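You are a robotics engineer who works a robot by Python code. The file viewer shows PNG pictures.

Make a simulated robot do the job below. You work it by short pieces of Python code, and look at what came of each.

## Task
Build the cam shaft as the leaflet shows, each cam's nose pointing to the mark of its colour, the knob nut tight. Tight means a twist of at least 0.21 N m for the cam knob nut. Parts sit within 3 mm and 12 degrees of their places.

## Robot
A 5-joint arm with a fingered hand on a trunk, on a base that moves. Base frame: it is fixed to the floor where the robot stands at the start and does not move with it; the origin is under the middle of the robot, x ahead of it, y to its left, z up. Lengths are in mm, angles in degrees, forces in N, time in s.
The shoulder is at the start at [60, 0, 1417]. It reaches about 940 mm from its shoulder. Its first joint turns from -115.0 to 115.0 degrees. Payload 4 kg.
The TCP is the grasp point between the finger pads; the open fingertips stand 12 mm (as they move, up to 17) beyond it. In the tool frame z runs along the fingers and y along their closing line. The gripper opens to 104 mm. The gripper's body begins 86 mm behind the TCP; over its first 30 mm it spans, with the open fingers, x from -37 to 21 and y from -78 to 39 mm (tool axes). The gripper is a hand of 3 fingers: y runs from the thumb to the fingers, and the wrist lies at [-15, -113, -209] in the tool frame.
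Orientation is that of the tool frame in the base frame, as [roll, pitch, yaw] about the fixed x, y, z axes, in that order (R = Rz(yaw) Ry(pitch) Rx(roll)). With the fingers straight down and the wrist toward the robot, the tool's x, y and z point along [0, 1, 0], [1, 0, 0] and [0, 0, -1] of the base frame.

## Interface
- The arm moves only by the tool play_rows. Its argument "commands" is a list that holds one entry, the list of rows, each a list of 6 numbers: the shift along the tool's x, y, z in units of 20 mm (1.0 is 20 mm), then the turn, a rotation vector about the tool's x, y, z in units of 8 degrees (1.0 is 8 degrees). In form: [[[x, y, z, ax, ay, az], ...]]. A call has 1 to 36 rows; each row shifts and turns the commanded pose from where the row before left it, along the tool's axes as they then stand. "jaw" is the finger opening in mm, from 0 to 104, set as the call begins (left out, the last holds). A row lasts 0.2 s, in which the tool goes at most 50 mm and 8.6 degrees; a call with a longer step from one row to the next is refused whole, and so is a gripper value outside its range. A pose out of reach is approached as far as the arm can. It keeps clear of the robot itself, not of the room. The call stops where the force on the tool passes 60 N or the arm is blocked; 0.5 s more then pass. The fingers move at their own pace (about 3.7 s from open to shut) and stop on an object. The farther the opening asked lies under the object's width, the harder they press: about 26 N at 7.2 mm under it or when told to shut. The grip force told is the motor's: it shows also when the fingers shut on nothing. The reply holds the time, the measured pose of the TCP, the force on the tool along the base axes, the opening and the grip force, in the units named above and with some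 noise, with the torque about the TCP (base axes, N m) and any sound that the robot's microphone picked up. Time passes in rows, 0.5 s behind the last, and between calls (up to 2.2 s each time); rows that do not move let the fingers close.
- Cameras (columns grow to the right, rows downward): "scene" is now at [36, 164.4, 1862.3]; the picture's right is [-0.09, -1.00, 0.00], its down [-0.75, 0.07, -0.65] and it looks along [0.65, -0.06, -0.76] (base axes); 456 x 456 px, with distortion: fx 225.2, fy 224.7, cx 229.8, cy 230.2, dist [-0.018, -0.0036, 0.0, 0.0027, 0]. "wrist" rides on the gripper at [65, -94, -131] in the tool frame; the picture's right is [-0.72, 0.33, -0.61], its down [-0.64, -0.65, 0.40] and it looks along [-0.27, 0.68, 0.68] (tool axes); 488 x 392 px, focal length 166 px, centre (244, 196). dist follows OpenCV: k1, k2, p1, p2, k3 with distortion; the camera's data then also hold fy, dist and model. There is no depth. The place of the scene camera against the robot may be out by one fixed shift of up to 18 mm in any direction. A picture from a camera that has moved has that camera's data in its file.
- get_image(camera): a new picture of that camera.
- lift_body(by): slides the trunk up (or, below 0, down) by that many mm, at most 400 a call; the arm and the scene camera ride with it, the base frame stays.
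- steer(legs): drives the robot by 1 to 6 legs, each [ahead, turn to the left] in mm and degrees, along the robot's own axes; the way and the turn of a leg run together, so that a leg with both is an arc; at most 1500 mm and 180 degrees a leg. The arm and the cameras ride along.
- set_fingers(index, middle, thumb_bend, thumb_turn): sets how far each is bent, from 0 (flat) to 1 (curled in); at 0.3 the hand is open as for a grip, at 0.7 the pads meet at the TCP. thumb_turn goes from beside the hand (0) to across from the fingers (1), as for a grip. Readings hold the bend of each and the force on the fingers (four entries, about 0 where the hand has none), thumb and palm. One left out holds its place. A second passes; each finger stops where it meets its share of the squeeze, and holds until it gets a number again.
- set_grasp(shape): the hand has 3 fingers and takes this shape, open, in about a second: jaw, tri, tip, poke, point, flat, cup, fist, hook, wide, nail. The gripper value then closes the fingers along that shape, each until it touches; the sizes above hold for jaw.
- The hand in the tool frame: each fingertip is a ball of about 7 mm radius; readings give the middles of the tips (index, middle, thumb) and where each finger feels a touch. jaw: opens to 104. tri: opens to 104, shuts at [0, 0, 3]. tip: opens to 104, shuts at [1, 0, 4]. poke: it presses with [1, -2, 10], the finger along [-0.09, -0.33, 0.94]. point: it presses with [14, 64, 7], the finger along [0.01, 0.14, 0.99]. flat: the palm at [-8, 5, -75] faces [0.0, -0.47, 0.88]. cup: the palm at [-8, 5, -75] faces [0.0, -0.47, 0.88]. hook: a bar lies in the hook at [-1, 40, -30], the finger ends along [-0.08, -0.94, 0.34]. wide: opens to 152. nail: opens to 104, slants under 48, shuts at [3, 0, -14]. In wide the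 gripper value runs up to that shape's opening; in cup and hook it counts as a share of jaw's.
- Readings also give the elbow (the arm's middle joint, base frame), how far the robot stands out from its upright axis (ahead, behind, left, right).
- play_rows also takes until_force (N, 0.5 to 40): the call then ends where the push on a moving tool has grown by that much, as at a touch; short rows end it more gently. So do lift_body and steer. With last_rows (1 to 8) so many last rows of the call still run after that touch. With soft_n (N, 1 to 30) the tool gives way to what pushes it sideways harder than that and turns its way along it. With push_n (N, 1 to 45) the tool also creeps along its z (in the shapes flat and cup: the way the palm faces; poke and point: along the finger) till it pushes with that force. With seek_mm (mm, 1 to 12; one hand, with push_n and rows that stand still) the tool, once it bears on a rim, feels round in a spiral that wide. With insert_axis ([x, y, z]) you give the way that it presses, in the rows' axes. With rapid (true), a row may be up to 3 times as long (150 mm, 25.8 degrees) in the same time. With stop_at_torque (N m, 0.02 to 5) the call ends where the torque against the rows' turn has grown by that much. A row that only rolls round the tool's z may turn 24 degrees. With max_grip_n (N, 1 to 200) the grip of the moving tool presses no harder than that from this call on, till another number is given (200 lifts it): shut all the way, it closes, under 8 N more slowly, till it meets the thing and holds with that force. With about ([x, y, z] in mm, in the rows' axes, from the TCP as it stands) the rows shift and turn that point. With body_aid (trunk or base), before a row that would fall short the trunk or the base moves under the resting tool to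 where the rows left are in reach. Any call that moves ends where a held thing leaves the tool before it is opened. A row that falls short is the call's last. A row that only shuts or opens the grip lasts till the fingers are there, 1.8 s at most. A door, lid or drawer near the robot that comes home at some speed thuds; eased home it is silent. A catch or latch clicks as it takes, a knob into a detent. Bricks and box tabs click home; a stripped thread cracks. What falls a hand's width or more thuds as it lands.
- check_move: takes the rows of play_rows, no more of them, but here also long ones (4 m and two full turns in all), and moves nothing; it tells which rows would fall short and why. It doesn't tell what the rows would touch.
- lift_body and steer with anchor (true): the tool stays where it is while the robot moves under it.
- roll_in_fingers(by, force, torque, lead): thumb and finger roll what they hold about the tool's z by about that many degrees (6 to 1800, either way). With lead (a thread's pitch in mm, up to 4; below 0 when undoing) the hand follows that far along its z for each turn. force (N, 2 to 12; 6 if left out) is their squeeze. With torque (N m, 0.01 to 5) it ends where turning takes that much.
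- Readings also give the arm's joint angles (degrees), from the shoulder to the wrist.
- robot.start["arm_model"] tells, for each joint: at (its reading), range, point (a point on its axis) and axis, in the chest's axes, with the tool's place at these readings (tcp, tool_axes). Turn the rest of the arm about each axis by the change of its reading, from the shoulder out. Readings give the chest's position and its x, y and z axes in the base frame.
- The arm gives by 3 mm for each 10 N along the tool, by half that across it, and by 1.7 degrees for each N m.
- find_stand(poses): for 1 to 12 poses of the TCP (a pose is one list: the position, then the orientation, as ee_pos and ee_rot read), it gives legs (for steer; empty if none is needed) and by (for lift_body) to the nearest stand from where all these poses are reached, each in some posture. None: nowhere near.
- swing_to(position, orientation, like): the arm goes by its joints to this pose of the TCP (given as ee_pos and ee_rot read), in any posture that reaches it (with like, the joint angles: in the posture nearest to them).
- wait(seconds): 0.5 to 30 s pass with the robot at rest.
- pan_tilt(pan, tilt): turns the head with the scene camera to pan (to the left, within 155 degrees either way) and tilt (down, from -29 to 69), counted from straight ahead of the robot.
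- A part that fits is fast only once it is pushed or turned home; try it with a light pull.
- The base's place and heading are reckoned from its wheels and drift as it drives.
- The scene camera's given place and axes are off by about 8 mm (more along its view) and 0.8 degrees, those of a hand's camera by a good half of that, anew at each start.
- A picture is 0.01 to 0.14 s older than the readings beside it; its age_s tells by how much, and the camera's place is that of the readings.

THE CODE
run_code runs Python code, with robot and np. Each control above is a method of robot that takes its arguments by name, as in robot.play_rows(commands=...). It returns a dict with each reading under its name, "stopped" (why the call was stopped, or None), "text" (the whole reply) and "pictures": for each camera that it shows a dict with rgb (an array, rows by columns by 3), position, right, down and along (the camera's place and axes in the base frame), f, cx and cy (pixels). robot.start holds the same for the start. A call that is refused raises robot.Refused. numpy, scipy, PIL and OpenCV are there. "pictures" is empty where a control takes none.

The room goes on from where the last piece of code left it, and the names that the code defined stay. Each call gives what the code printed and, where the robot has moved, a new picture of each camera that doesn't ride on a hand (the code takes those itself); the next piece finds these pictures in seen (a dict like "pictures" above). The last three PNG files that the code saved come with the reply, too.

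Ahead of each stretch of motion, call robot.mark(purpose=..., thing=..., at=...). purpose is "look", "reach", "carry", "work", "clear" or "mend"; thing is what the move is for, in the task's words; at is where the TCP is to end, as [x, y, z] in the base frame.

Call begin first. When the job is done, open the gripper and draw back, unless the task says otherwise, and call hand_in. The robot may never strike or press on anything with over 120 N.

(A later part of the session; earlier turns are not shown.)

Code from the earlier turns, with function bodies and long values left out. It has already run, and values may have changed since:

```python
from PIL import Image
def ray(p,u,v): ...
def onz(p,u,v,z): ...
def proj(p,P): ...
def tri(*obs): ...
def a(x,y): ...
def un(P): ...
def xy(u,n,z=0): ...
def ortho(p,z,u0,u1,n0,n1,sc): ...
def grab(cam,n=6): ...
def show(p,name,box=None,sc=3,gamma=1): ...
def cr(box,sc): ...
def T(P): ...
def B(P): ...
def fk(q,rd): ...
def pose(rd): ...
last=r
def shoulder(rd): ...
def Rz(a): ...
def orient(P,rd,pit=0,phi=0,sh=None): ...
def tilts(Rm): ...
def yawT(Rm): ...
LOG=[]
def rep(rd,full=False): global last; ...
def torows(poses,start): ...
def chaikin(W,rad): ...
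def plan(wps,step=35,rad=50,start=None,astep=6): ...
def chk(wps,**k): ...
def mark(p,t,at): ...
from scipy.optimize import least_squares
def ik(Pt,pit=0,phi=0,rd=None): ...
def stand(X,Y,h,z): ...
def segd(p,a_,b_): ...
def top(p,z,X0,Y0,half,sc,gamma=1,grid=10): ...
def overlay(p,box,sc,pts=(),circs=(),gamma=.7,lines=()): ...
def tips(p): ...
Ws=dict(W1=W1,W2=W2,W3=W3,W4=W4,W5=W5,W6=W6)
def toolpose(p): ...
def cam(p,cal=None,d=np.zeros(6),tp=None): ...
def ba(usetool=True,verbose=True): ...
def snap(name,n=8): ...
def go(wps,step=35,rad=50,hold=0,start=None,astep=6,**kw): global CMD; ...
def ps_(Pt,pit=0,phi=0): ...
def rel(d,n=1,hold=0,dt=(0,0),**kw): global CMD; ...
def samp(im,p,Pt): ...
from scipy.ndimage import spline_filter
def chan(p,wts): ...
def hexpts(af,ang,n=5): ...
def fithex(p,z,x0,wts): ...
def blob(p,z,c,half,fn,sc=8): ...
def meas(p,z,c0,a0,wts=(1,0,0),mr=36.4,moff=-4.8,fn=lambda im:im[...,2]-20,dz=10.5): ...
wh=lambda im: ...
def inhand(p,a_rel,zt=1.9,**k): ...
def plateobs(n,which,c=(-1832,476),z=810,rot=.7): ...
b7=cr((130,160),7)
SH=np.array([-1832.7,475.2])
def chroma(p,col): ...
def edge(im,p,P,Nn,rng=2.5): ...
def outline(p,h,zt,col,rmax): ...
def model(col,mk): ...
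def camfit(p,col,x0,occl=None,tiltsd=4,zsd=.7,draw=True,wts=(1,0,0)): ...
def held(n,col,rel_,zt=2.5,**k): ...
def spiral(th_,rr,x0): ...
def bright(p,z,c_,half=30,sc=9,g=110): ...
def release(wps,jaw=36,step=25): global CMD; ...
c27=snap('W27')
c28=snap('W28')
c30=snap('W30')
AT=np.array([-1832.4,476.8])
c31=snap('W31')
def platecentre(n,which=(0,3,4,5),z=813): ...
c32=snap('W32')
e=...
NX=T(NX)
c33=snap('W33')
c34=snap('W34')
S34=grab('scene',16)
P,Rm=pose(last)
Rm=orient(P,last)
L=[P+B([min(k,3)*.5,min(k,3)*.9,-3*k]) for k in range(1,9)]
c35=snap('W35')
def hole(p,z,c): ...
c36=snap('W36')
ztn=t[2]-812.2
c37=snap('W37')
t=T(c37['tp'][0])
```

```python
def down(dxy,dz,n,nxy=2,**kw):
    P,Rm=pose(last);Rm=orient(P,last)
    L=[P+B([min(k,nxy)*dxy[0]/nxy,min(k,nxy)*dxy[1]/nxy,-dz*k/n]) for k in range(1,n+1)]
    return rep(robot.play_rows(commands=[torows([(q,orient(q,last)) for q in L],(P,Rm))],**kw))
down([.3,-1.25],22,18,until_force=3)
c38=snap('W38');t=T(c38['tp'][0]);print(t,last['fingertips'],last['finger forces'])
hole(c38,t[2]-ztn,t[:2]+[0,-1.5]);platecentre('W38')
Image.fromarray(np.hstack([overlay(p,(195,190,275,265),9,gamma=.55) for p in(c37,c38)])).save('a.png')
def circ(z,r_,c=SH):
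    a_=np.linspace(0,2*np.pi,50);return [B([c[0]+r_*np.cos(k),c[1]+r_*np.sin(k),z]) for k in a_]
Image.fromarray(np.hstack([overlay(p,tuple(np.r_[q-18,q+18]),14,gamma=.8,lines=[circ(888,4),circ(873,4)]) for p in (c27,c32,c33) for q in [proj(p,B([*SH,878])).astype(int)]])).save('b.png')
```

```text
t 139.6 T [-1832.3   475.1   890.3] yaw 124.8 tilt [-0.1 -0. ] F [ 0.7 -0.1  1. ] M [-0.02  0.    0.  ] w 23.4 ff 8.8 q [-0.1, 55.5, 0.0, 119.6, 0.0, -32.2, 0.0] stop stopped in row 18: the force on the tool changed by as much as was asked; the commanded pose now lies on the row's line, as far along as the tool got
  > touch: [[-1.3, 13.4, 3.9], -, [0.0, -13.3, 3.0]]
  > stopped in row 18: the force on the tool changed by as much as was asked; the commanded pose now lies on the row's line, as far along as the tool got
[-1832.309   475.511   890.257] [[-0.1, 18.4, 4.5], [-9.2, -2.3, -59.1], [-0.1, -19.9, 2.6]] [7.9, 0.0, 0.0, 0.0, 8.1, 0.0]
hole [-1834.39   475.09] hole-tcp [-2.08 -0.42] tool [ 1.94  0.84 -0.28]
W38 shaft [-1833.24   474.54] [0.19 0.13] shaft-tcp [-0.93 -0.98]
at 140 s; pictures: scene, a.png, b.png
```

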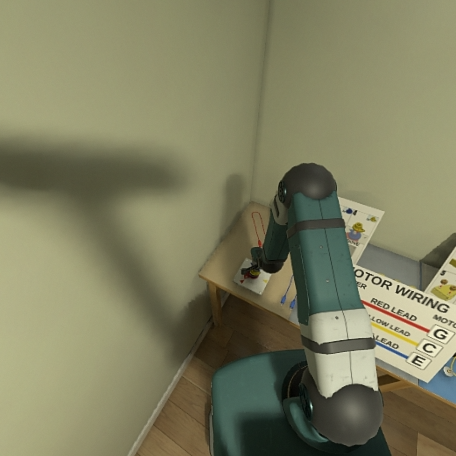

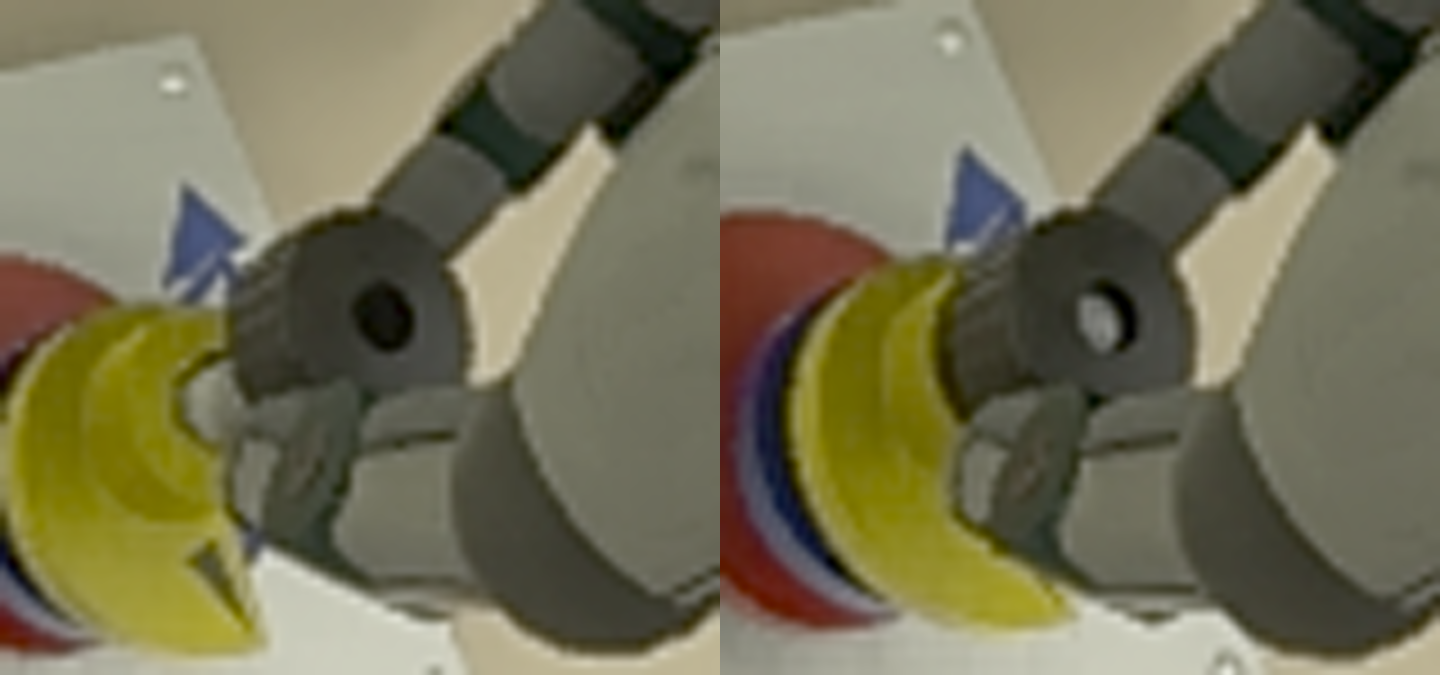

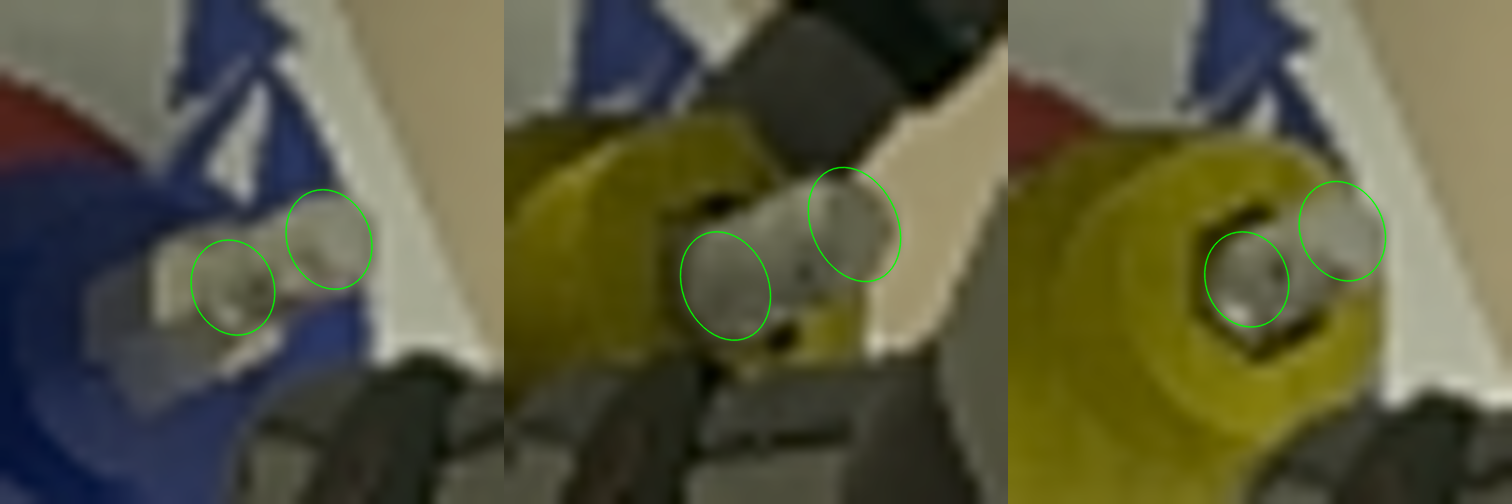

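```python
mark('work','knob nut',[*SH,884])
rep(robot.roll_in_fingers(by=360,force=6,lead=3.5,torque=0.1),True)
c39=snap('W39');t=T(c39['tp'][0]);print(t)
platecentre('W39')
Image.fromarray(np.hstack([overlay(p,(195,190,275,265),9,gamma=.55) for p in(c38,c39)])).save('a.png')
```

```text
t 160.1 T [-1831.8   476.    888.6] yaw 124.8 tilt [-0.1 -0. ] F [0.4 0.5 0.2] M [-0.   -0.02 -0.02] w 27.2 ff 0.0 q [-0.2, 56.0, 0.0, 119.4, 0.0, -32.5, 0.0] stop None
time: 160.1
ee_pos: [1804.7, 570.2, 888.6]
ee_rot: [179.9, 0.0, 66.9]
force: [-0.1, -0.6, 0.2]
ft_torque: [-0.01, 0.02, -0.02]
grip_width: 27.2
finger_force: 0.0
shape: tip
bend: [0.58, 0.96, 0.62, 1.0]
finger forces: [0.1, 0.0, 0.0, 0.0, 0.1, 0.0]
fingertips: [[7.1, 21.4, 5.0], [-8.9, -3.0, -52.1], [-7.9, -20.9, 2.8]]
joint angles: [-0.2, 56.0, 0.0, 119.4, 0.0, -32.5, 0.0]
elbow: [1632.6, 627.0, 1447.8]
trunk travel left (down, up): [-802.0, 188.0]
robot x, y, heading: [1301.8, 768.9, -23.2]
stands out: [588.0, 286.0, 326.0, 326.0]
chest position: [1301.3, 768.4, 1288.9]
chest axes: [[0.9187, -0.3949, 0.0], [0.3949, 0.9187, -0.0001], [0.0001, 0.0001, 1.0]]
head pan, tilt: [-5.1, 49.2]
fingers rolled: 360.0
strokes: 10
[-1831.773   475.026   888.416]
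W39 shaft [-1832.52   475.19] [0.18 0.1 ] shaft-tcp [-0.75  0.17]
at 160 s; pictures: scene, a.png
```

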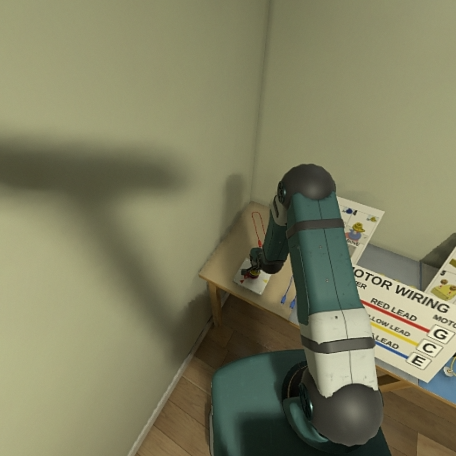

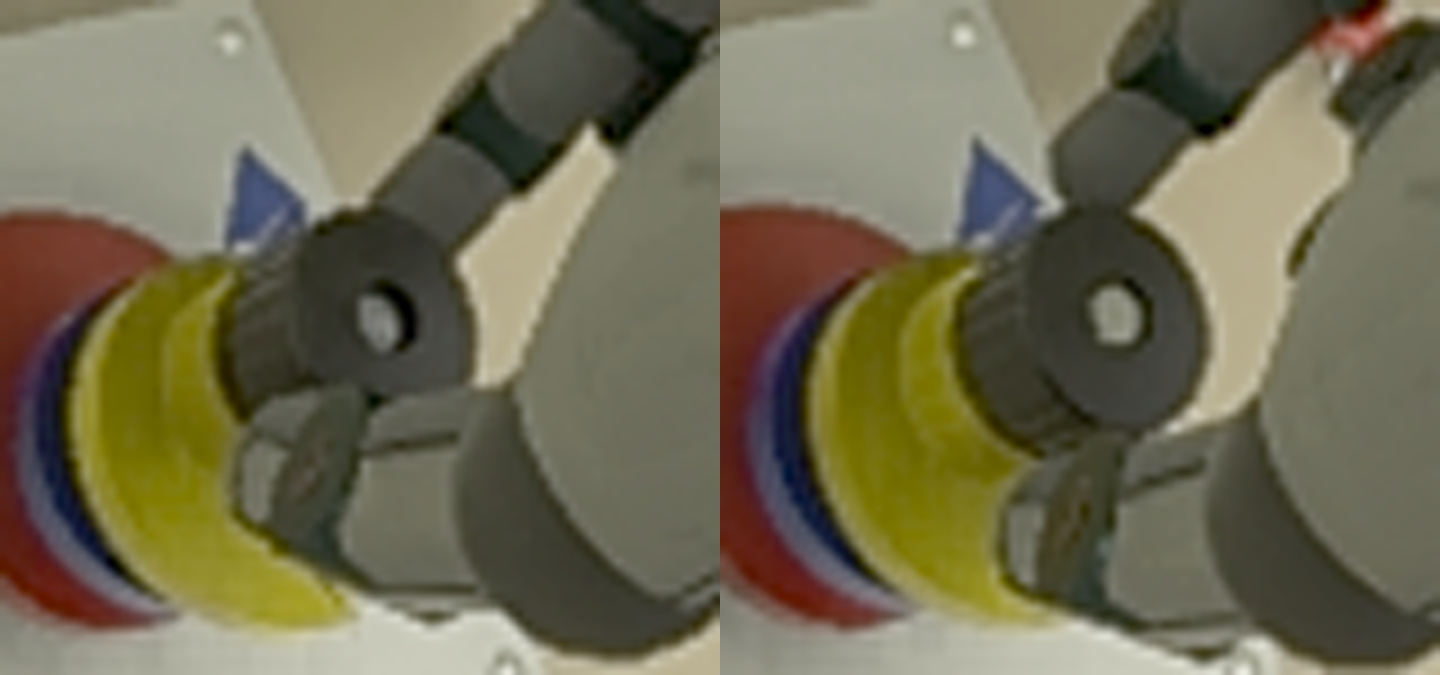

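```python
def circfit(p,z,c,r0,angs,im):
    c=np.array(c,float);r_=r0
    for it in range(4):
        a_=np.radians(angs);Nn=np.c_[np.cos(a_),np.sin(a_),0*a_];P=np.r_[c,z]+r_*Nn
        e,g=edge(im,p,P,Nn,2.2);Q=(P+e[:,None]*Nn)[:,:2]
        c=least_squares(lambda x:np.linalg.norm(Q-x,axis=1)-r0,c,loss='soft_l1',f_scale=.3).x
    return c
def nutz(n,z0):
    p=cam(Ws[n]);sh=platecentre(n)+T(p['tp'][0])[:2];o=T(p['position'])
    im=-spline_filter(p['rgb'].astype(float).sum(-1))
    c=circfit(p,z0,sh,13,np.arange(20,95,5.),im)
    d=(c-o[:2]);k=((sh-o[:2])@d)/(d@d);z=o[2]+k*(z0-o[2])
    c2=circfit(p,z0-12,sh,13,np.arange(215,285,5.),im);d=(c2-o[:2]);k=((sh-o[:2])@d)/(d@d);z2=o[2]+k*(z0-12-o[2])
    print(n,'nut top z %.2f bottom z %.2f'%(z,z2),(c-sh).round(2),(c2-sh).round(2),'tcp z %.1f'%p['tp'][0][2])
nutz('W38',890);nutz('W39',889)
Image.fromarray(np.hstack([top(p,888,SH[0],SH[1]-8,30,11,.55) for p in(c38,c39)])).save('a.png')
```

```text
W38 shaft [-1833.24   474.54] [0.19 0.13] shaft-tcp [-0.93 -0.98]
W38 nut top z 891.95 bottom z 875.23 [-0.64  1.66] [ 0.31 -2.11] tcp z 890.3
W39 shaft [-1832.52   475.19] [0.18 0.1 ] shaft-tcp [-0.75  0.17]
W39 nut top z 890.73 bottom z 875.43 [0.24 1.53] [ 0.19 -1.22] tcp z 888.4
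at 160 s; pictures: a.png
```

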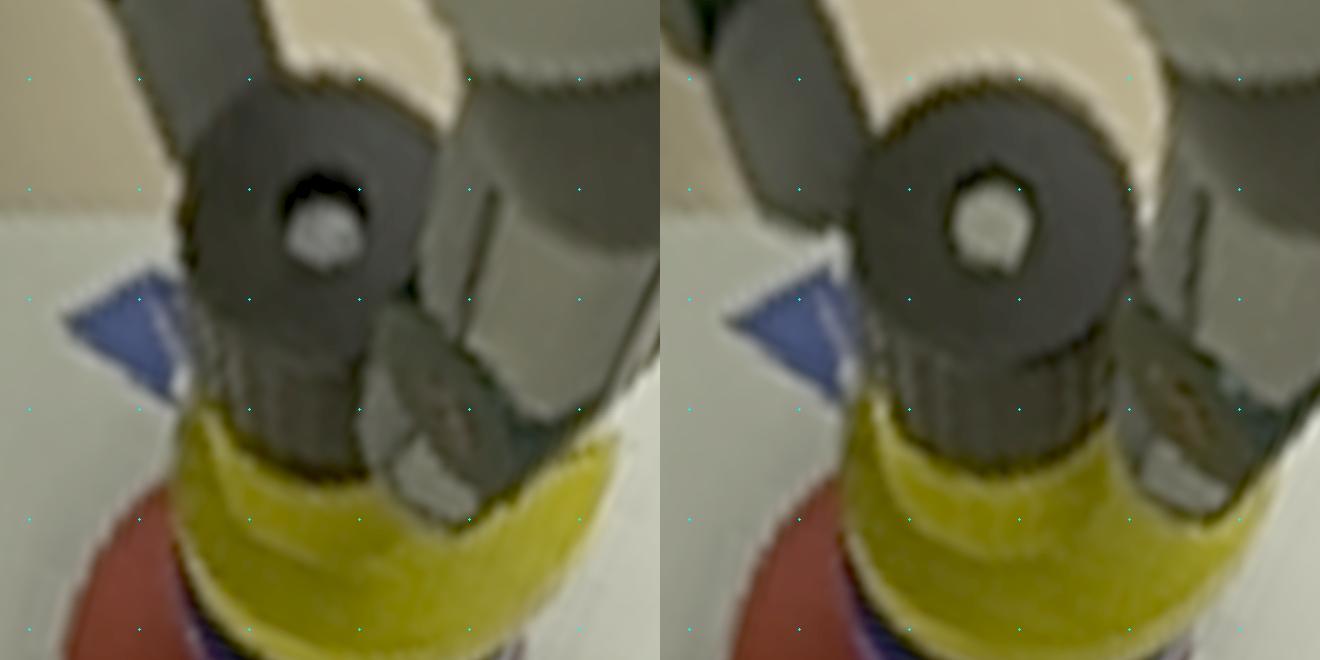

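```python
rep(robot.roll_in_fingers(by=1080,force=6,lead=1.25,torque=0.1));print(last.get('fingers rolled'),last['fingertips'])
c40=snap('W40');nutz('W40',887)
Image.fromarray(np.hstack([top(p,888,SH[0],SH[1]-8,30,11,.55) for p in(c39,c40)])).save('a.png')
```

```text
t 202.6 T [-1832.7   474.5   883.5] yaw 124.9 tilt [-0.1 -0. ] F [-1.2  1.5 -0.7] M [0.01 0.   0.02] w 23.2 ff 9.2 q [-0.3, 56.7, 0.0, 119.0, 0.0, -32.9, 0.0] stop the wrist has no room to roll
  > mean force: [1.16, -0.6, 0.25]
  > touch: [[-1.1, 13.1, 3.9], -, [0.4, -14.6, 2.5]]
  > strokes: 18
  > stopped: the wrist has no room to roll
743.0 [[-0.5, 17.5, 4.0], [-7.9, -4.4, -56.8], [-0.6, -19.2, 2.6]]
W40 shaft [-1832.91   474.55] [0.15 0.07] shaft-tcp [ 0.   -0.21]
W40 nut top z 886.76 bottom z 874.36 [-0.35 -0.23] [-0.24 -0.52] tcp z 883.7
at 203 s; pictures: scene, a.png
```

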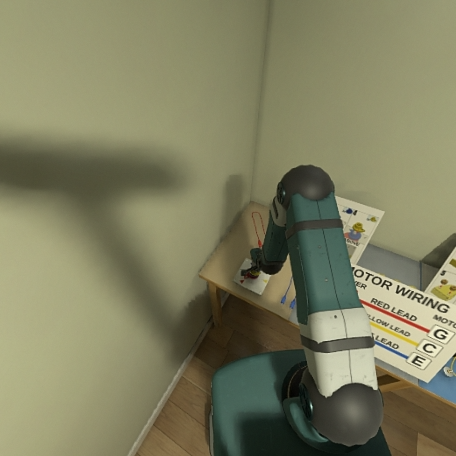

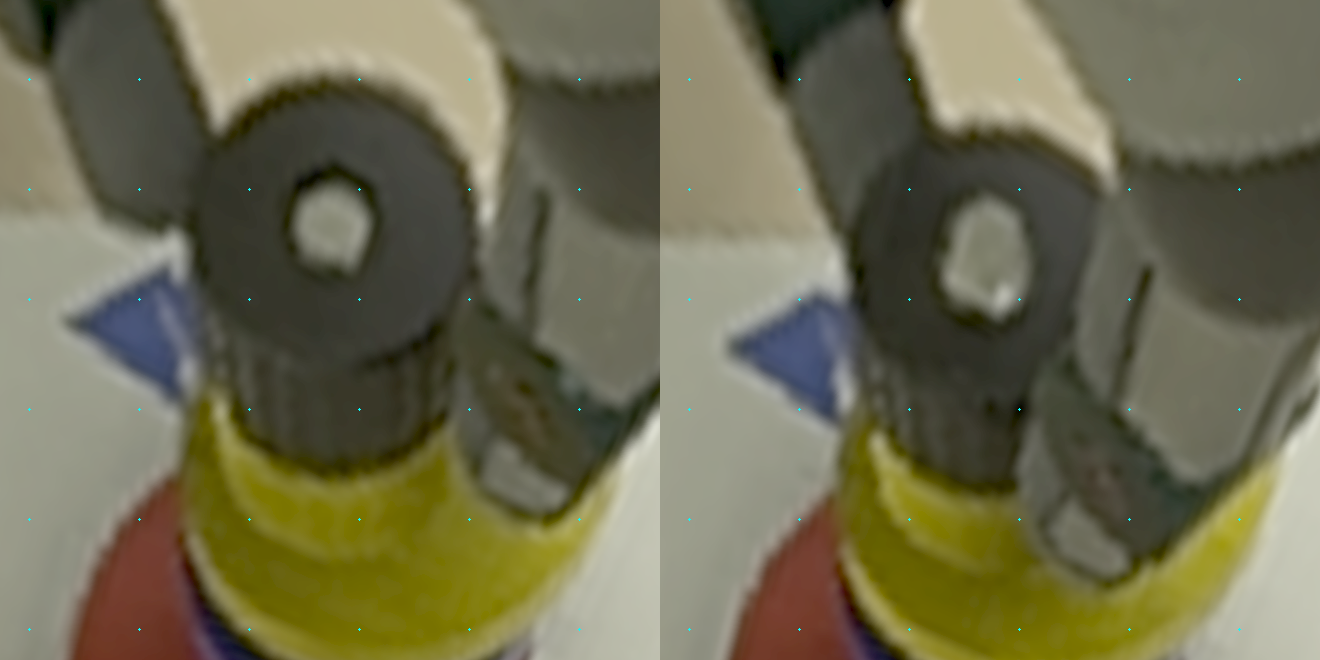

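```python
PIV=np.array([0,-.5,3.3])
def twist(dphi,n,lead=0,dxy=(0,0),**kw):
    P,Rm=pose(last);pit,ph=tilts(Rm);Rm=orient(P,last,pit,ph);C=P+Rm@PIV;L=[]
    for k in range(1,n+1):
        Q=P.copy();Ck=C+B([*dxy,0])*k/n
        for i in range(3):R_=orient(Q,last,pit,ph+dphi*k/n);Q=Ck-R_@PIV
        L.append((Q,R_))
    rows=[[0.]*6]*lead+torows(L,(P,Rm))+[[0.]*6]*2
    tx=robot.check_move(commands=[rows])['text'];assert 'would fall short' not in tx,tx
    rep(robot.play_rows(commands=[rows],**kw));print(last['fingertips'],last['finger forces'])
print('torque noise',np.mean([l['ft_torque'][2] for l in LOG]),np.std([l['ft_torque'][2] for l in LOG]))
twist(6,8,lead=3,jaw=0,max_grip_n=24,stop_at_torque=0.28)
c41=snap('W41');nutz('W41',886)
Image.fromarray(np.hstack([top(p,880,SH[0],SH[1]-4,30,11,.5,grid=0) for p in(c40,c41)])).save('a.png')
```

```text
torque noise -0.0054 0.020219792283799554
t 205.3 T [-1832.7   474.5   883.6] yaw 116.5 tilt [-0.1  5.8] F [-2.6  1.1 -0.6] M [0.06 0.01 0.16] w 20.2 ff 24.5 q [0.4, 57.0, 0.0, 119.5, 0.0, -33.9, 9.6] stop None
  > mean force: [1.81, 0.9, -0.28]
  > touch: [[-0.1, 14.0, 3.7], -, [-1.1, -14.1, 2.9]]
[[1.2, 16.7, 4.3], [-8.5, -1.5, -58.9], [-2.1, -18.0, 2.0]] [24.3, 0.1, 0.0, 0.1, 21.9, 0.1]
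W41 shaft [-1833.15   474.69] [0.07 0.08] shaft-tcp [-0.2  -0.02]
W41 nut top z 886.74 bottom z 874.37 [0.28 0.59] [-0.2   0.27] tcp z 883.9
at 205 s; pictures: scene, a.png
```

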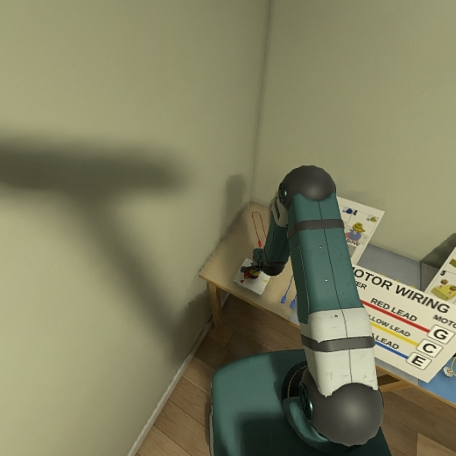

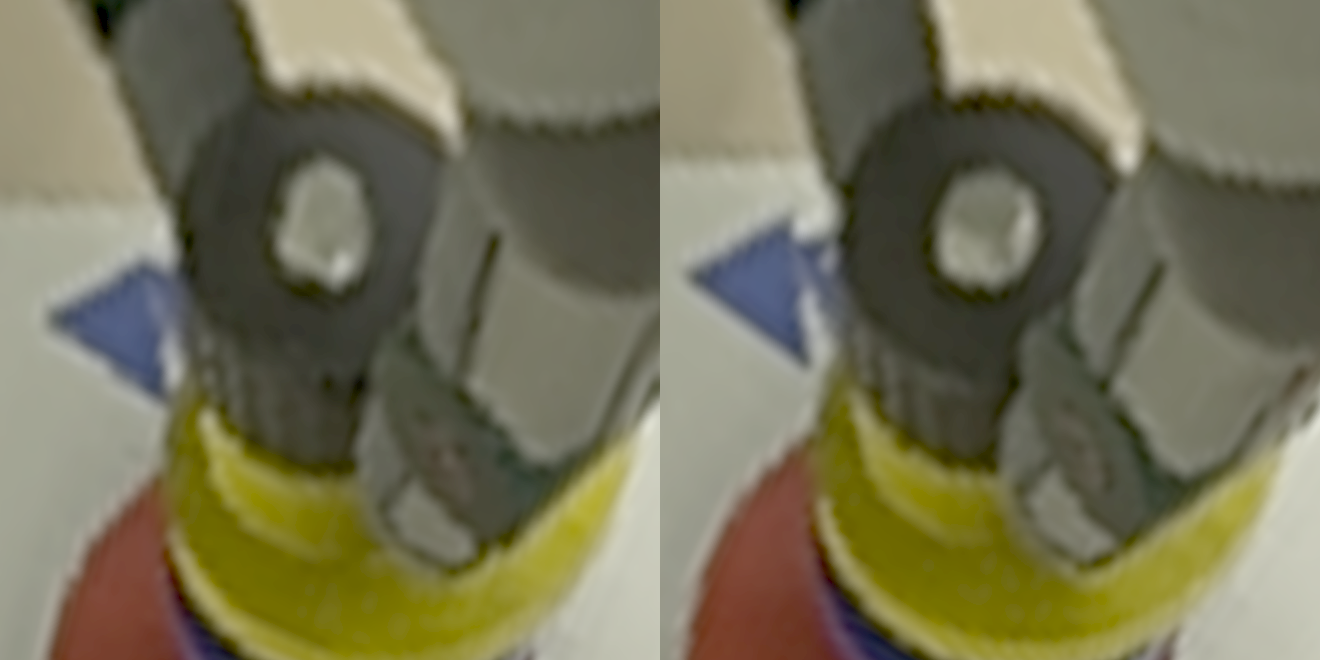

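```python
twist(6,8,dxy=(-.2,0),stop_at_torque=0.14)
c42=snap('W42');nutz('W42',886)
Image.fromarray(np.hstack([top(p,880,SH[0],SH[1]-4,25,11,.5,grid=0) for p in(c40,c41,c42)])).save('a.png')
```

```text
t 207.4 T [-1834.8   474.6   883.4] yaw 108.3 tilt [-0.3 11.9] F [-5.1 -0.2 -0.6] M [0.01 0.   0.2 ] w 20.5 ff 24.2 q [0.9, 57.8, 0.0, 120.3, 0.0, -37.0, 19.3] stop None
  > mean force: [3.76, 2.99, -0.11]
  > touch: [[-0.1, 13.0, 3.8], -, [1.0, -12.5, 2.9]]
[[1.2, 16.7, 4.3], [-8.5, -1.5, -58.9], [2.2, -18.6, 2.3]] [24.0, 0.0, 0.0, 0.0, 19.9, 0.0]
W42 shaft [-1833.1    475.31] [0.17 0.08] shaft-tcp [1.28 0.41]
W42 nut top z 886.94 bottom z 873.20 [-0.41  0.7 ] [ 0.24 -0.54] tcp z 883.5
at 207 s; pictures: scene, a.png
```

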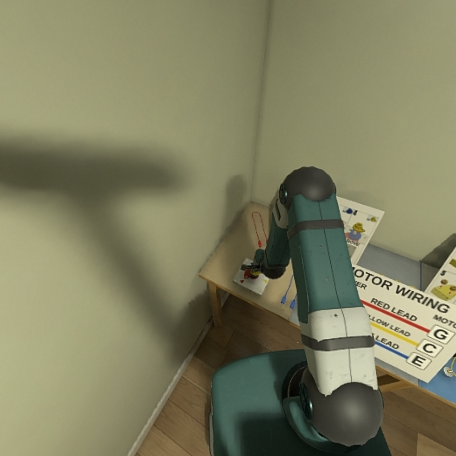

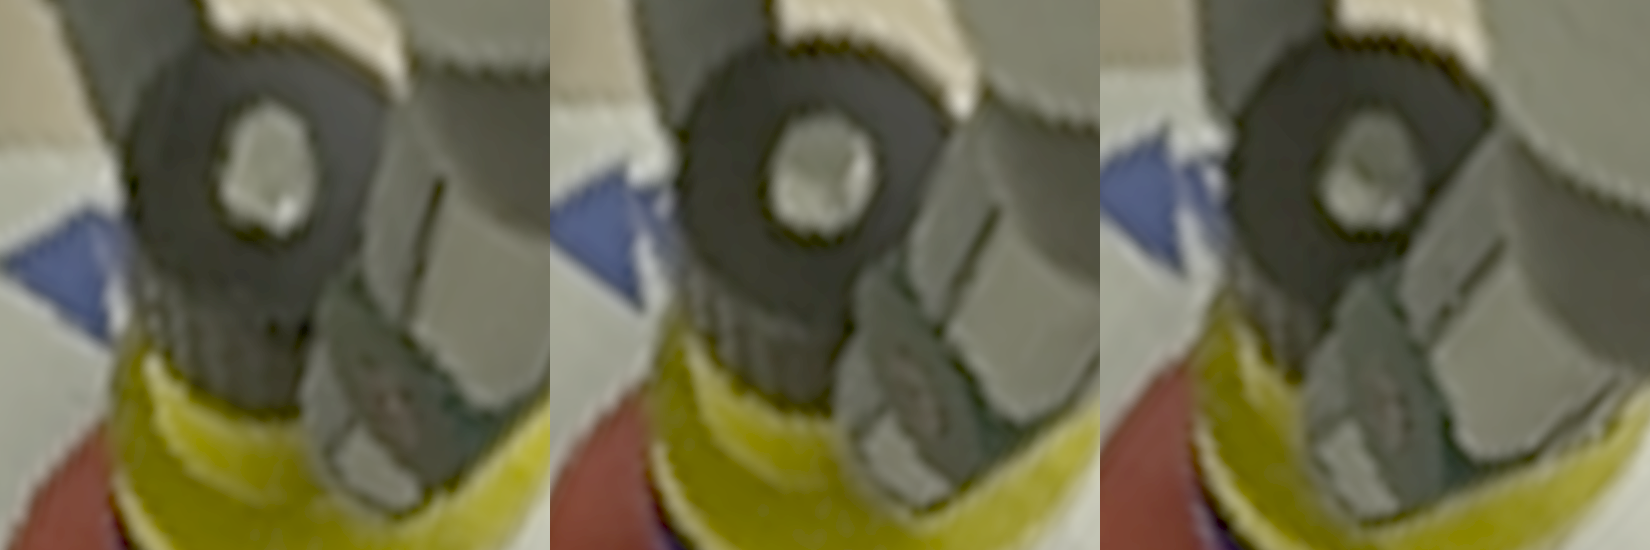

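```python
twist(8,9,dxy=(-.5,0),stop_at_torque=0.12)
c43=snap('W43');nutz('W43',886)
Image.fromarray(np.hstack([top(p,880,SH[0],SH[1]-4,25,11,.5,grid=0) for p in(c41,c42,c43)])).save('a.png')
```

```text
t 210.5 T [-1834.7   475.3   884.4] yaw 99.1 tilt [ 0.  19.7] F [-5.3 -0.8 -0.2] M [-0.01  0.01  0.25] w 20.3 ff 24.0 q [1.4, 59.1, 0.0, 121.5, 0.0, -41.8, 30.8] stop None
  > mean force: [4.17, 4.26, 0.01]
  > touch: [[0.0, 13.8, 2.3], -, [0.2, -12.1, 1.9]]
[[1.2, 16.7, 4.3], [-8.5, -1.5, -58.9], [0.2, -18.0, 2.0]] [25.5, 0.0, 0.0, 0.0, 21.6, 0.0]
W43 shaft [-1832.51   475.44] [0.11 0.17] shaft-tcp [2.14 0.75]
W43 nut top z 887.47 bottom z 872.74 [-0.29  1.01] [ 0.36 -0.78] tcp z 884.3
at 211 s; pictures: scene, a.png
```

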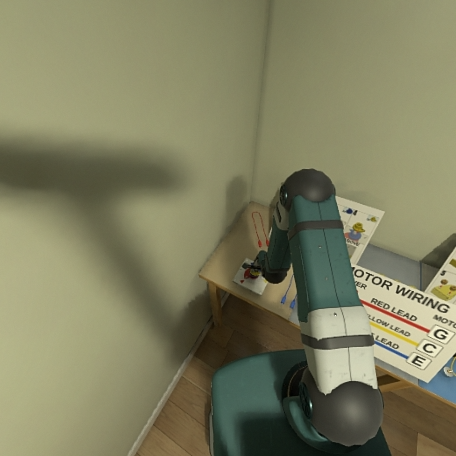

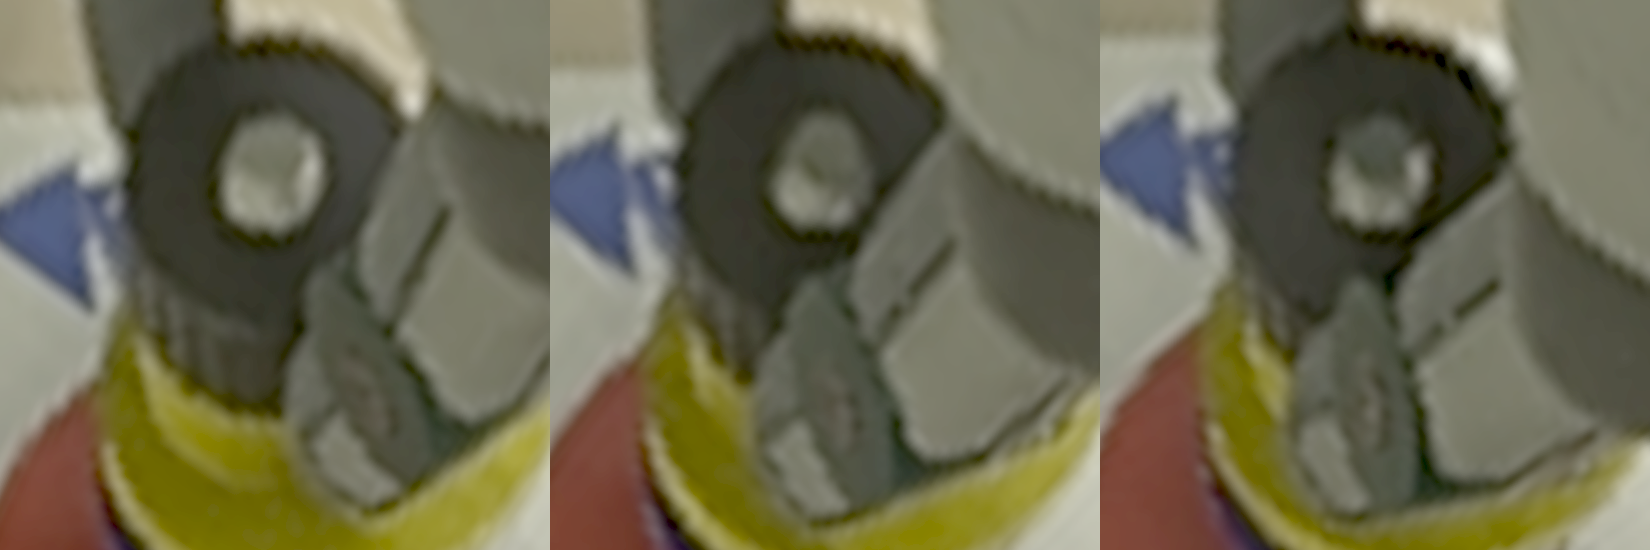

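```python
twist(8,8,dxy=(-.5,-.2),stop_at_torque=0.09)
c44=snap('W44');nutz('W44',886)
Image.fromarray(np.hstack([top(p,880,SH[0],SH[1]-4,25,11,.5,grid=0) for p in(c42,c43,c44)])).save('a.png')
```

```text
t 212.6 T [-1839.1   477.6   882.1] yaw 91.0 tilt [-0.3 27.7] F [-22.1  -2.5  -0.4] M [ 0.11 -0.02  0.11] w 18.7 ff 23.7 q [1.9, 61.6, 0.0, 122.3, 0.0, -49.3, 41.2] stop None
  > mean force: [16.91, 12.98, 0.25]
  > touch: [[-1.0, 11.2, 2.5], -, [4.7, -12.5, -1.3]]
[[-0.2, 13.8, 2.8], [-8.5, -1.5, -58.9], [7.1, -16.5, 2.0]] [24.3, 0.1, 0.0, 0.1, 20.7, 0.0]
W44 shaft [-1833.25   475.76] [0.14 0.09] shaft-tcp [ 5.03 -2.17]
W44 nut top z 888.36 bottom z 866.38 [-3.37  1.34] [ 3.32 -4.41] tcp z 882.7
at 213 s; pictures: scene, a.png
```

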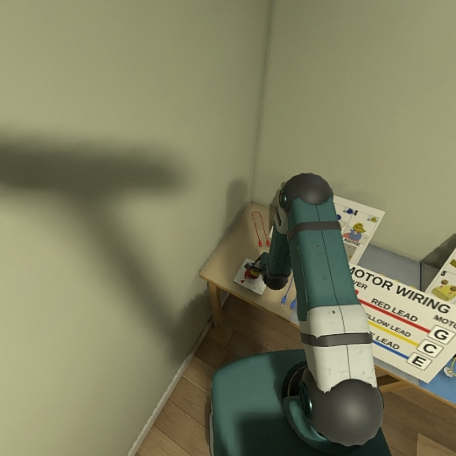

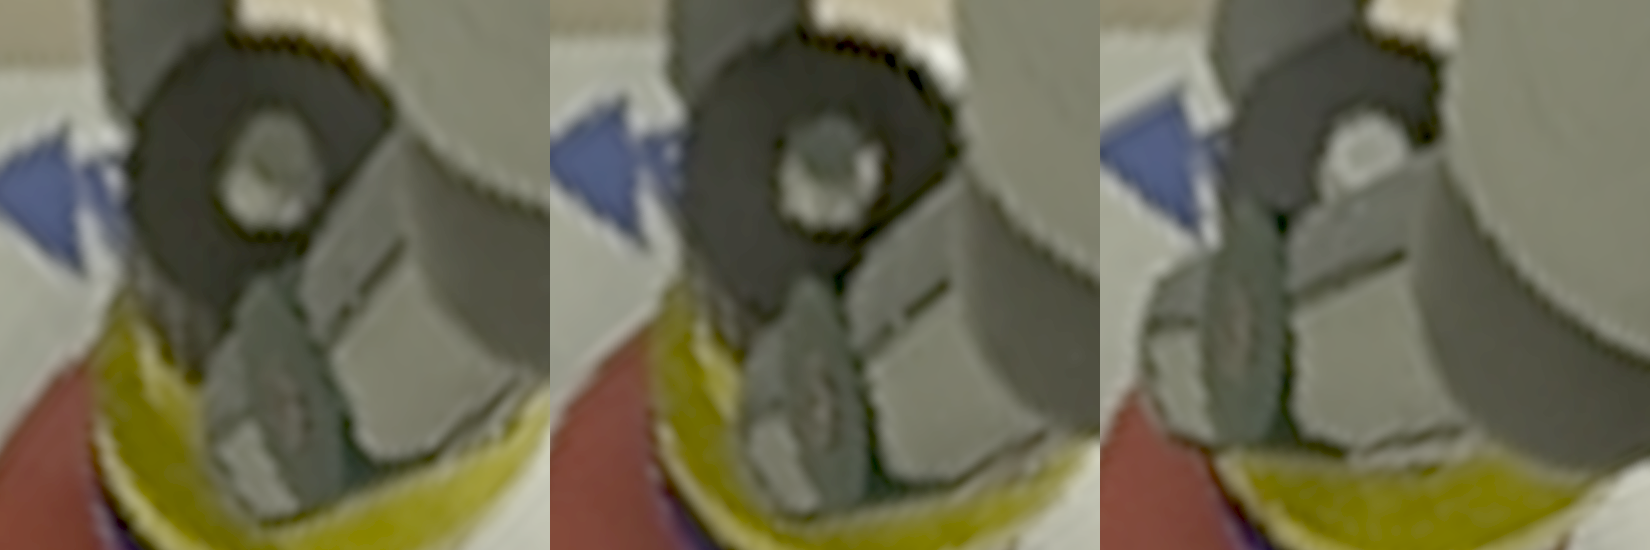

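```python
mark('mend','knob nut',[*SH,883.8])
twist(-38,9,lead=3,dxy=(3.0,0),jaw=35)
c45=snap('W45');nutz('W45',886)
def shaft_in_tool(n,z=880):
    p=cam(Ws[n]);P,Rm=p['tp'];d=platecentre(n);v=Rm.T@B([*d,z-P[2]]);print('shaft at grip height in tool',v.round(2));return v
shaft_in_tool('W45')
for n in('W40','W41','W42','W43'):shaft_in_tool(n)
Image.fromarray(np.hstack([top(c45,880,SH[0],SH[1]-4,35,10,.5,grid=0),top(c45,830,SH[0],SH[1],70,5,.7,grid=0)])).save('a.png')
```

```text
t 216.6 T [-1830.2   475.1   884.7] yaw 138.8 tilt [ -0.3 -10.1] F [-1.   0.1 -0.5] M [0.01 0.01 0.  ] w 33.3 ff 0.0 q [-1.3, 56.6, 0.0, 119.6, 0.0, -34.7, -16.3] stop None
  > mean force: [0.46, -0.5, -0.01]
[[-0.1, 24.3, 3.7], [-9.4, -4.2, -46.6], [-0.4, -26.1, 2.9]] [0.0, 0.1, 0.0, 0.1, 0.0, 0.0]
W45 shaft [-1832.43   474.28] [0.32 0.1 ] shaft-tcp [-1.75 -1.  ]
W45 nut top z 887.16 bottom z 874.38 [-0.28  1.23] [-0.19  0.35] tcp z 884.8
W45 shaft [-1832.43   474.28] [0.32 0.1 ] shaft-tcp [-1.75 -1.  ]
shaft at grip height in tool [2.72 0.63 4.44]
W40 shaft [-1832.91   474.55] [0.15 0.07] shaft-tcp [ 0.   -0.21]
shaft at grip height in tool [ 0.12 -0.18  3.71]
W41 shaft [-1833.15   474.69] [0.07 0.08] shaft-tcp [-0.2  -0.02]
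shaft at grip height in tool [-0.21  0.07  3.85]
W42 shaft [-1833.1    475.31] [0.17 0.08] shaft-tcp [1.28 0.41]
shaft at grip height in tool [-2.04 -0.03  3.14]
W43 shaft [-1832.51   475.44] [0.11 0.17] shaft-tcp [2.14 0.75]
shaft at grip height in tool [-3.54  0.4   3.27]
at 217 s; pictures: scene, a.png
```

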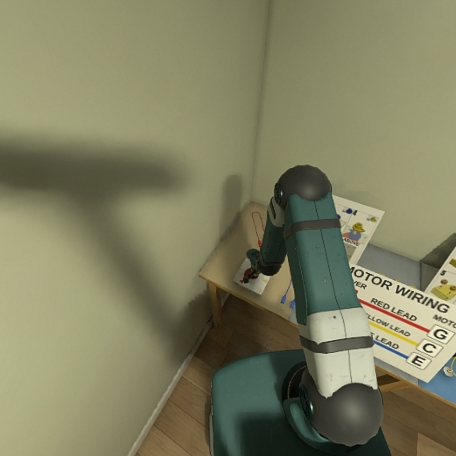

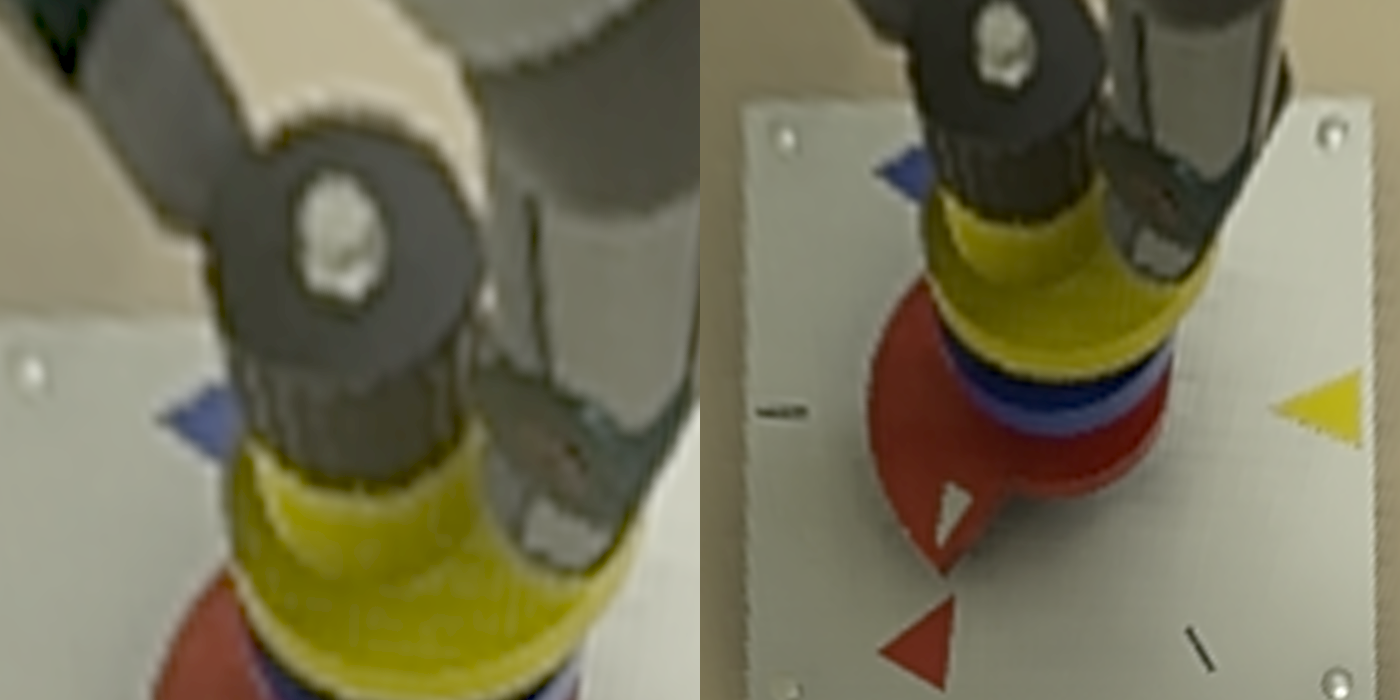

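```python
CMD=None
rel([-2.5,-1.4,-.5],hold=7,jaw=0,max_grip_n=24);print(last['fingertips'],last['finger forces'])
c46=snap('W46');v=shaft_in_tool('W46')
def corr(v,g=.7):
    Rm=pose(last)[1];return T(Rm@np.array([v[0],v[1]+.2,0]))[:2]*g
assert abs(v[0])<2.5
mark('work','knob nut',[*SH,883.8])
twist(9,9,dxy=corr(v),stop_at_torque=0.27)
c47=snap('W47');v=shaft_in_tool('W47')
Image.fromarray(np.hstack([top(p,880,SH[0],SH[1]-4,25,11,.5,grid=0) for p in(c45,c46,c47)])).save('a.png')
```

```text
t 218.5 T [-1833.6   474.9   883.6] yaw 139.3 tilt [ -0.4 -10.2] F [-1.8 -0.3 -0.3] M [-0.01 -0.02 -0.08] w 21.8 ff 10.8 q [-1.6, 56.7, 0.0, 119.5, 0.0, -34.8, -16.3] stop None
  > mean force: [0.36, -0.56, 0.27]
  > touch: [[-0.3, 13.7, 3.8], -, [-2.0, -14.0, 3.2]]
[[-0.2, 18.2, 3.7], [-7.9, -3.5, -57.6], [0.3, -18.6, 3.3]] [10.3, 0.1, 0.0, 0.0, 9.0, 0.1]
W46 shaft [-1832.53   475.31] [0.33 0.18] shaft-tcp [0.83 0.4 ]
shaft at grip height in tool [-0.18 -0.39  3.77]
t 221.2 T [-1833.4   474.7   883.3] yaw 126.7 tilt [-0.2 -1.1] F [-1.   0.4  0.3] M [0.01 0.   0.07] w 21.3 ff 21.9 q [-0.5, 56.6, 0.0, 119.1, 0.0, -32.9, -1.9] stop None
  > mean force: [0.94, 0.4, 0.46]
  > touch: [[3.3, 13.0, 3.7], -, [-1.6, -12.8, 3.0]]
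[[5.3, 16.4, 5.1], [-7.7, -1.8, -59.5], [-1.6, -18.0, 2.6]] [20.6, 0.0, 0.0, 0.0, 19.2, 0.0]
W47 shaft [-1832.77   475.58] [0.06 0.1 ] shaft-tcp [0.23 0.88]
shaft at grip height in tool [-0.63  0.56  3.84]
at 221 s; pictures: scene, a.png
```

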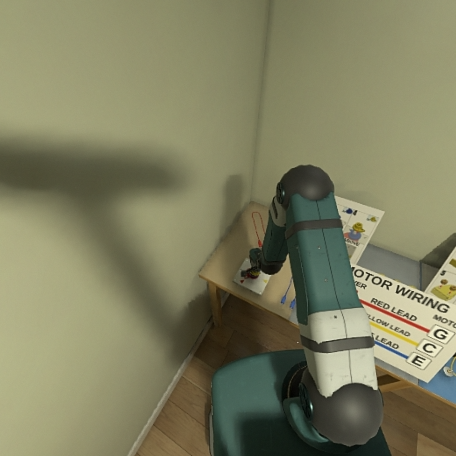

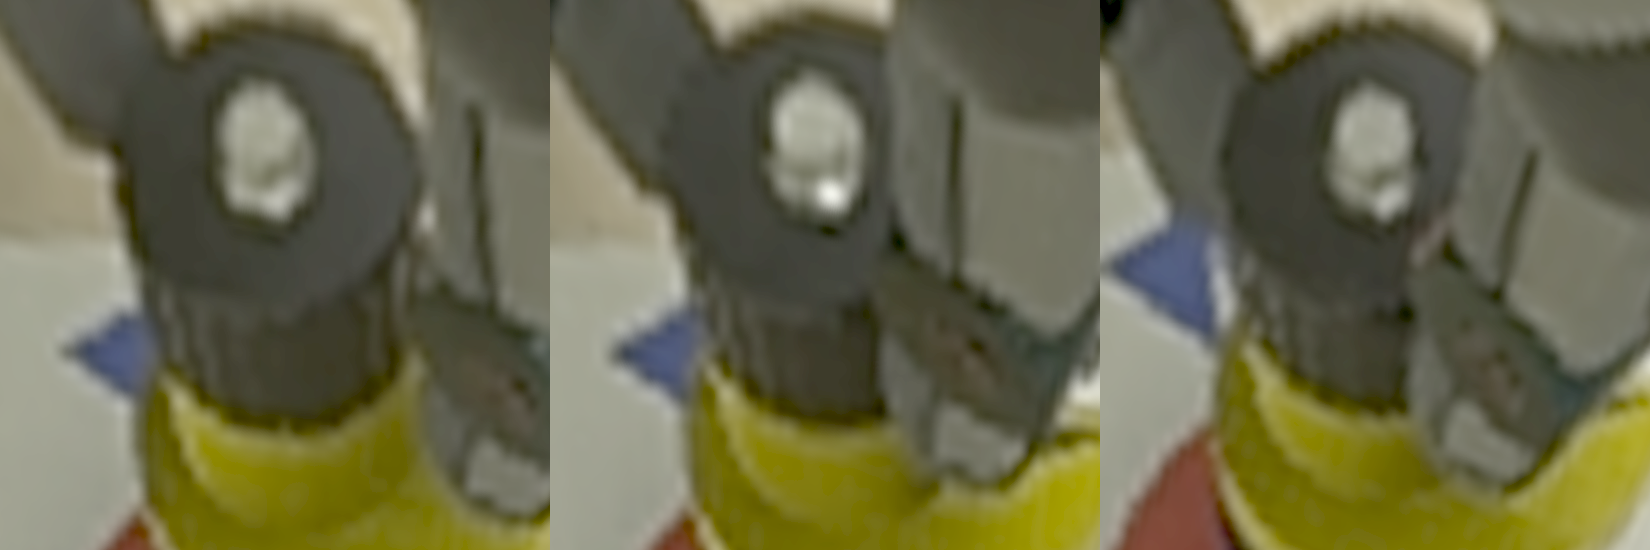

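```python
twist(8,8,dxy=corr(v)+T(pose(last)[1][:,0])[:2]*-.4,stop_at_torque=0.22)
c48=snap('W48');v=shaft_in_tool('W48')
Image.fromarray(np.hstack([top(p,880,SH[0],SH[1]-4,25,11,.5,grid=0) for p in(c46,c47,c48)])).save('a.png')
Image.fromarray(np.vstack([np.hstack([overlay(p,(205,185,275,265),6,gamma=.5) for p in L]) for L in((c41,c42,c43),(c46,c47,c48))])).save('b.png')
```

```text
t 225.3 T [-1836.7   481.    884.7] yaw 114.9 tilt [-0.4  7. ] F [-15.7   8.3  -0.6] M [ 0.04 -0.    0.05] w 8.2 ff 24.1 q [0.6, 57.3, 0.0, 118.7, 0.0, -34.1, 11.6] stop None
  > mean force: [18.45, 0.55, -0.03]
  > touch: [[1.8, 7.8, 1.5], -, -]
[[1.3, 8.1, 2.8], [-7.7, -1.8, -59.5], [9.8, 10.1, -6.0]] [25.4, 0.0, 0.1, 0.1, 0.0, 0.0]
W48 shaft [-1832.15   475.15] [0.12 0.09] shaft-tcp [ 4.66 -5.94]
shaft at grip height in tool [-2.28 -7.38  4.36]
at 225 s; pictures: scene, a.png, b.png
```

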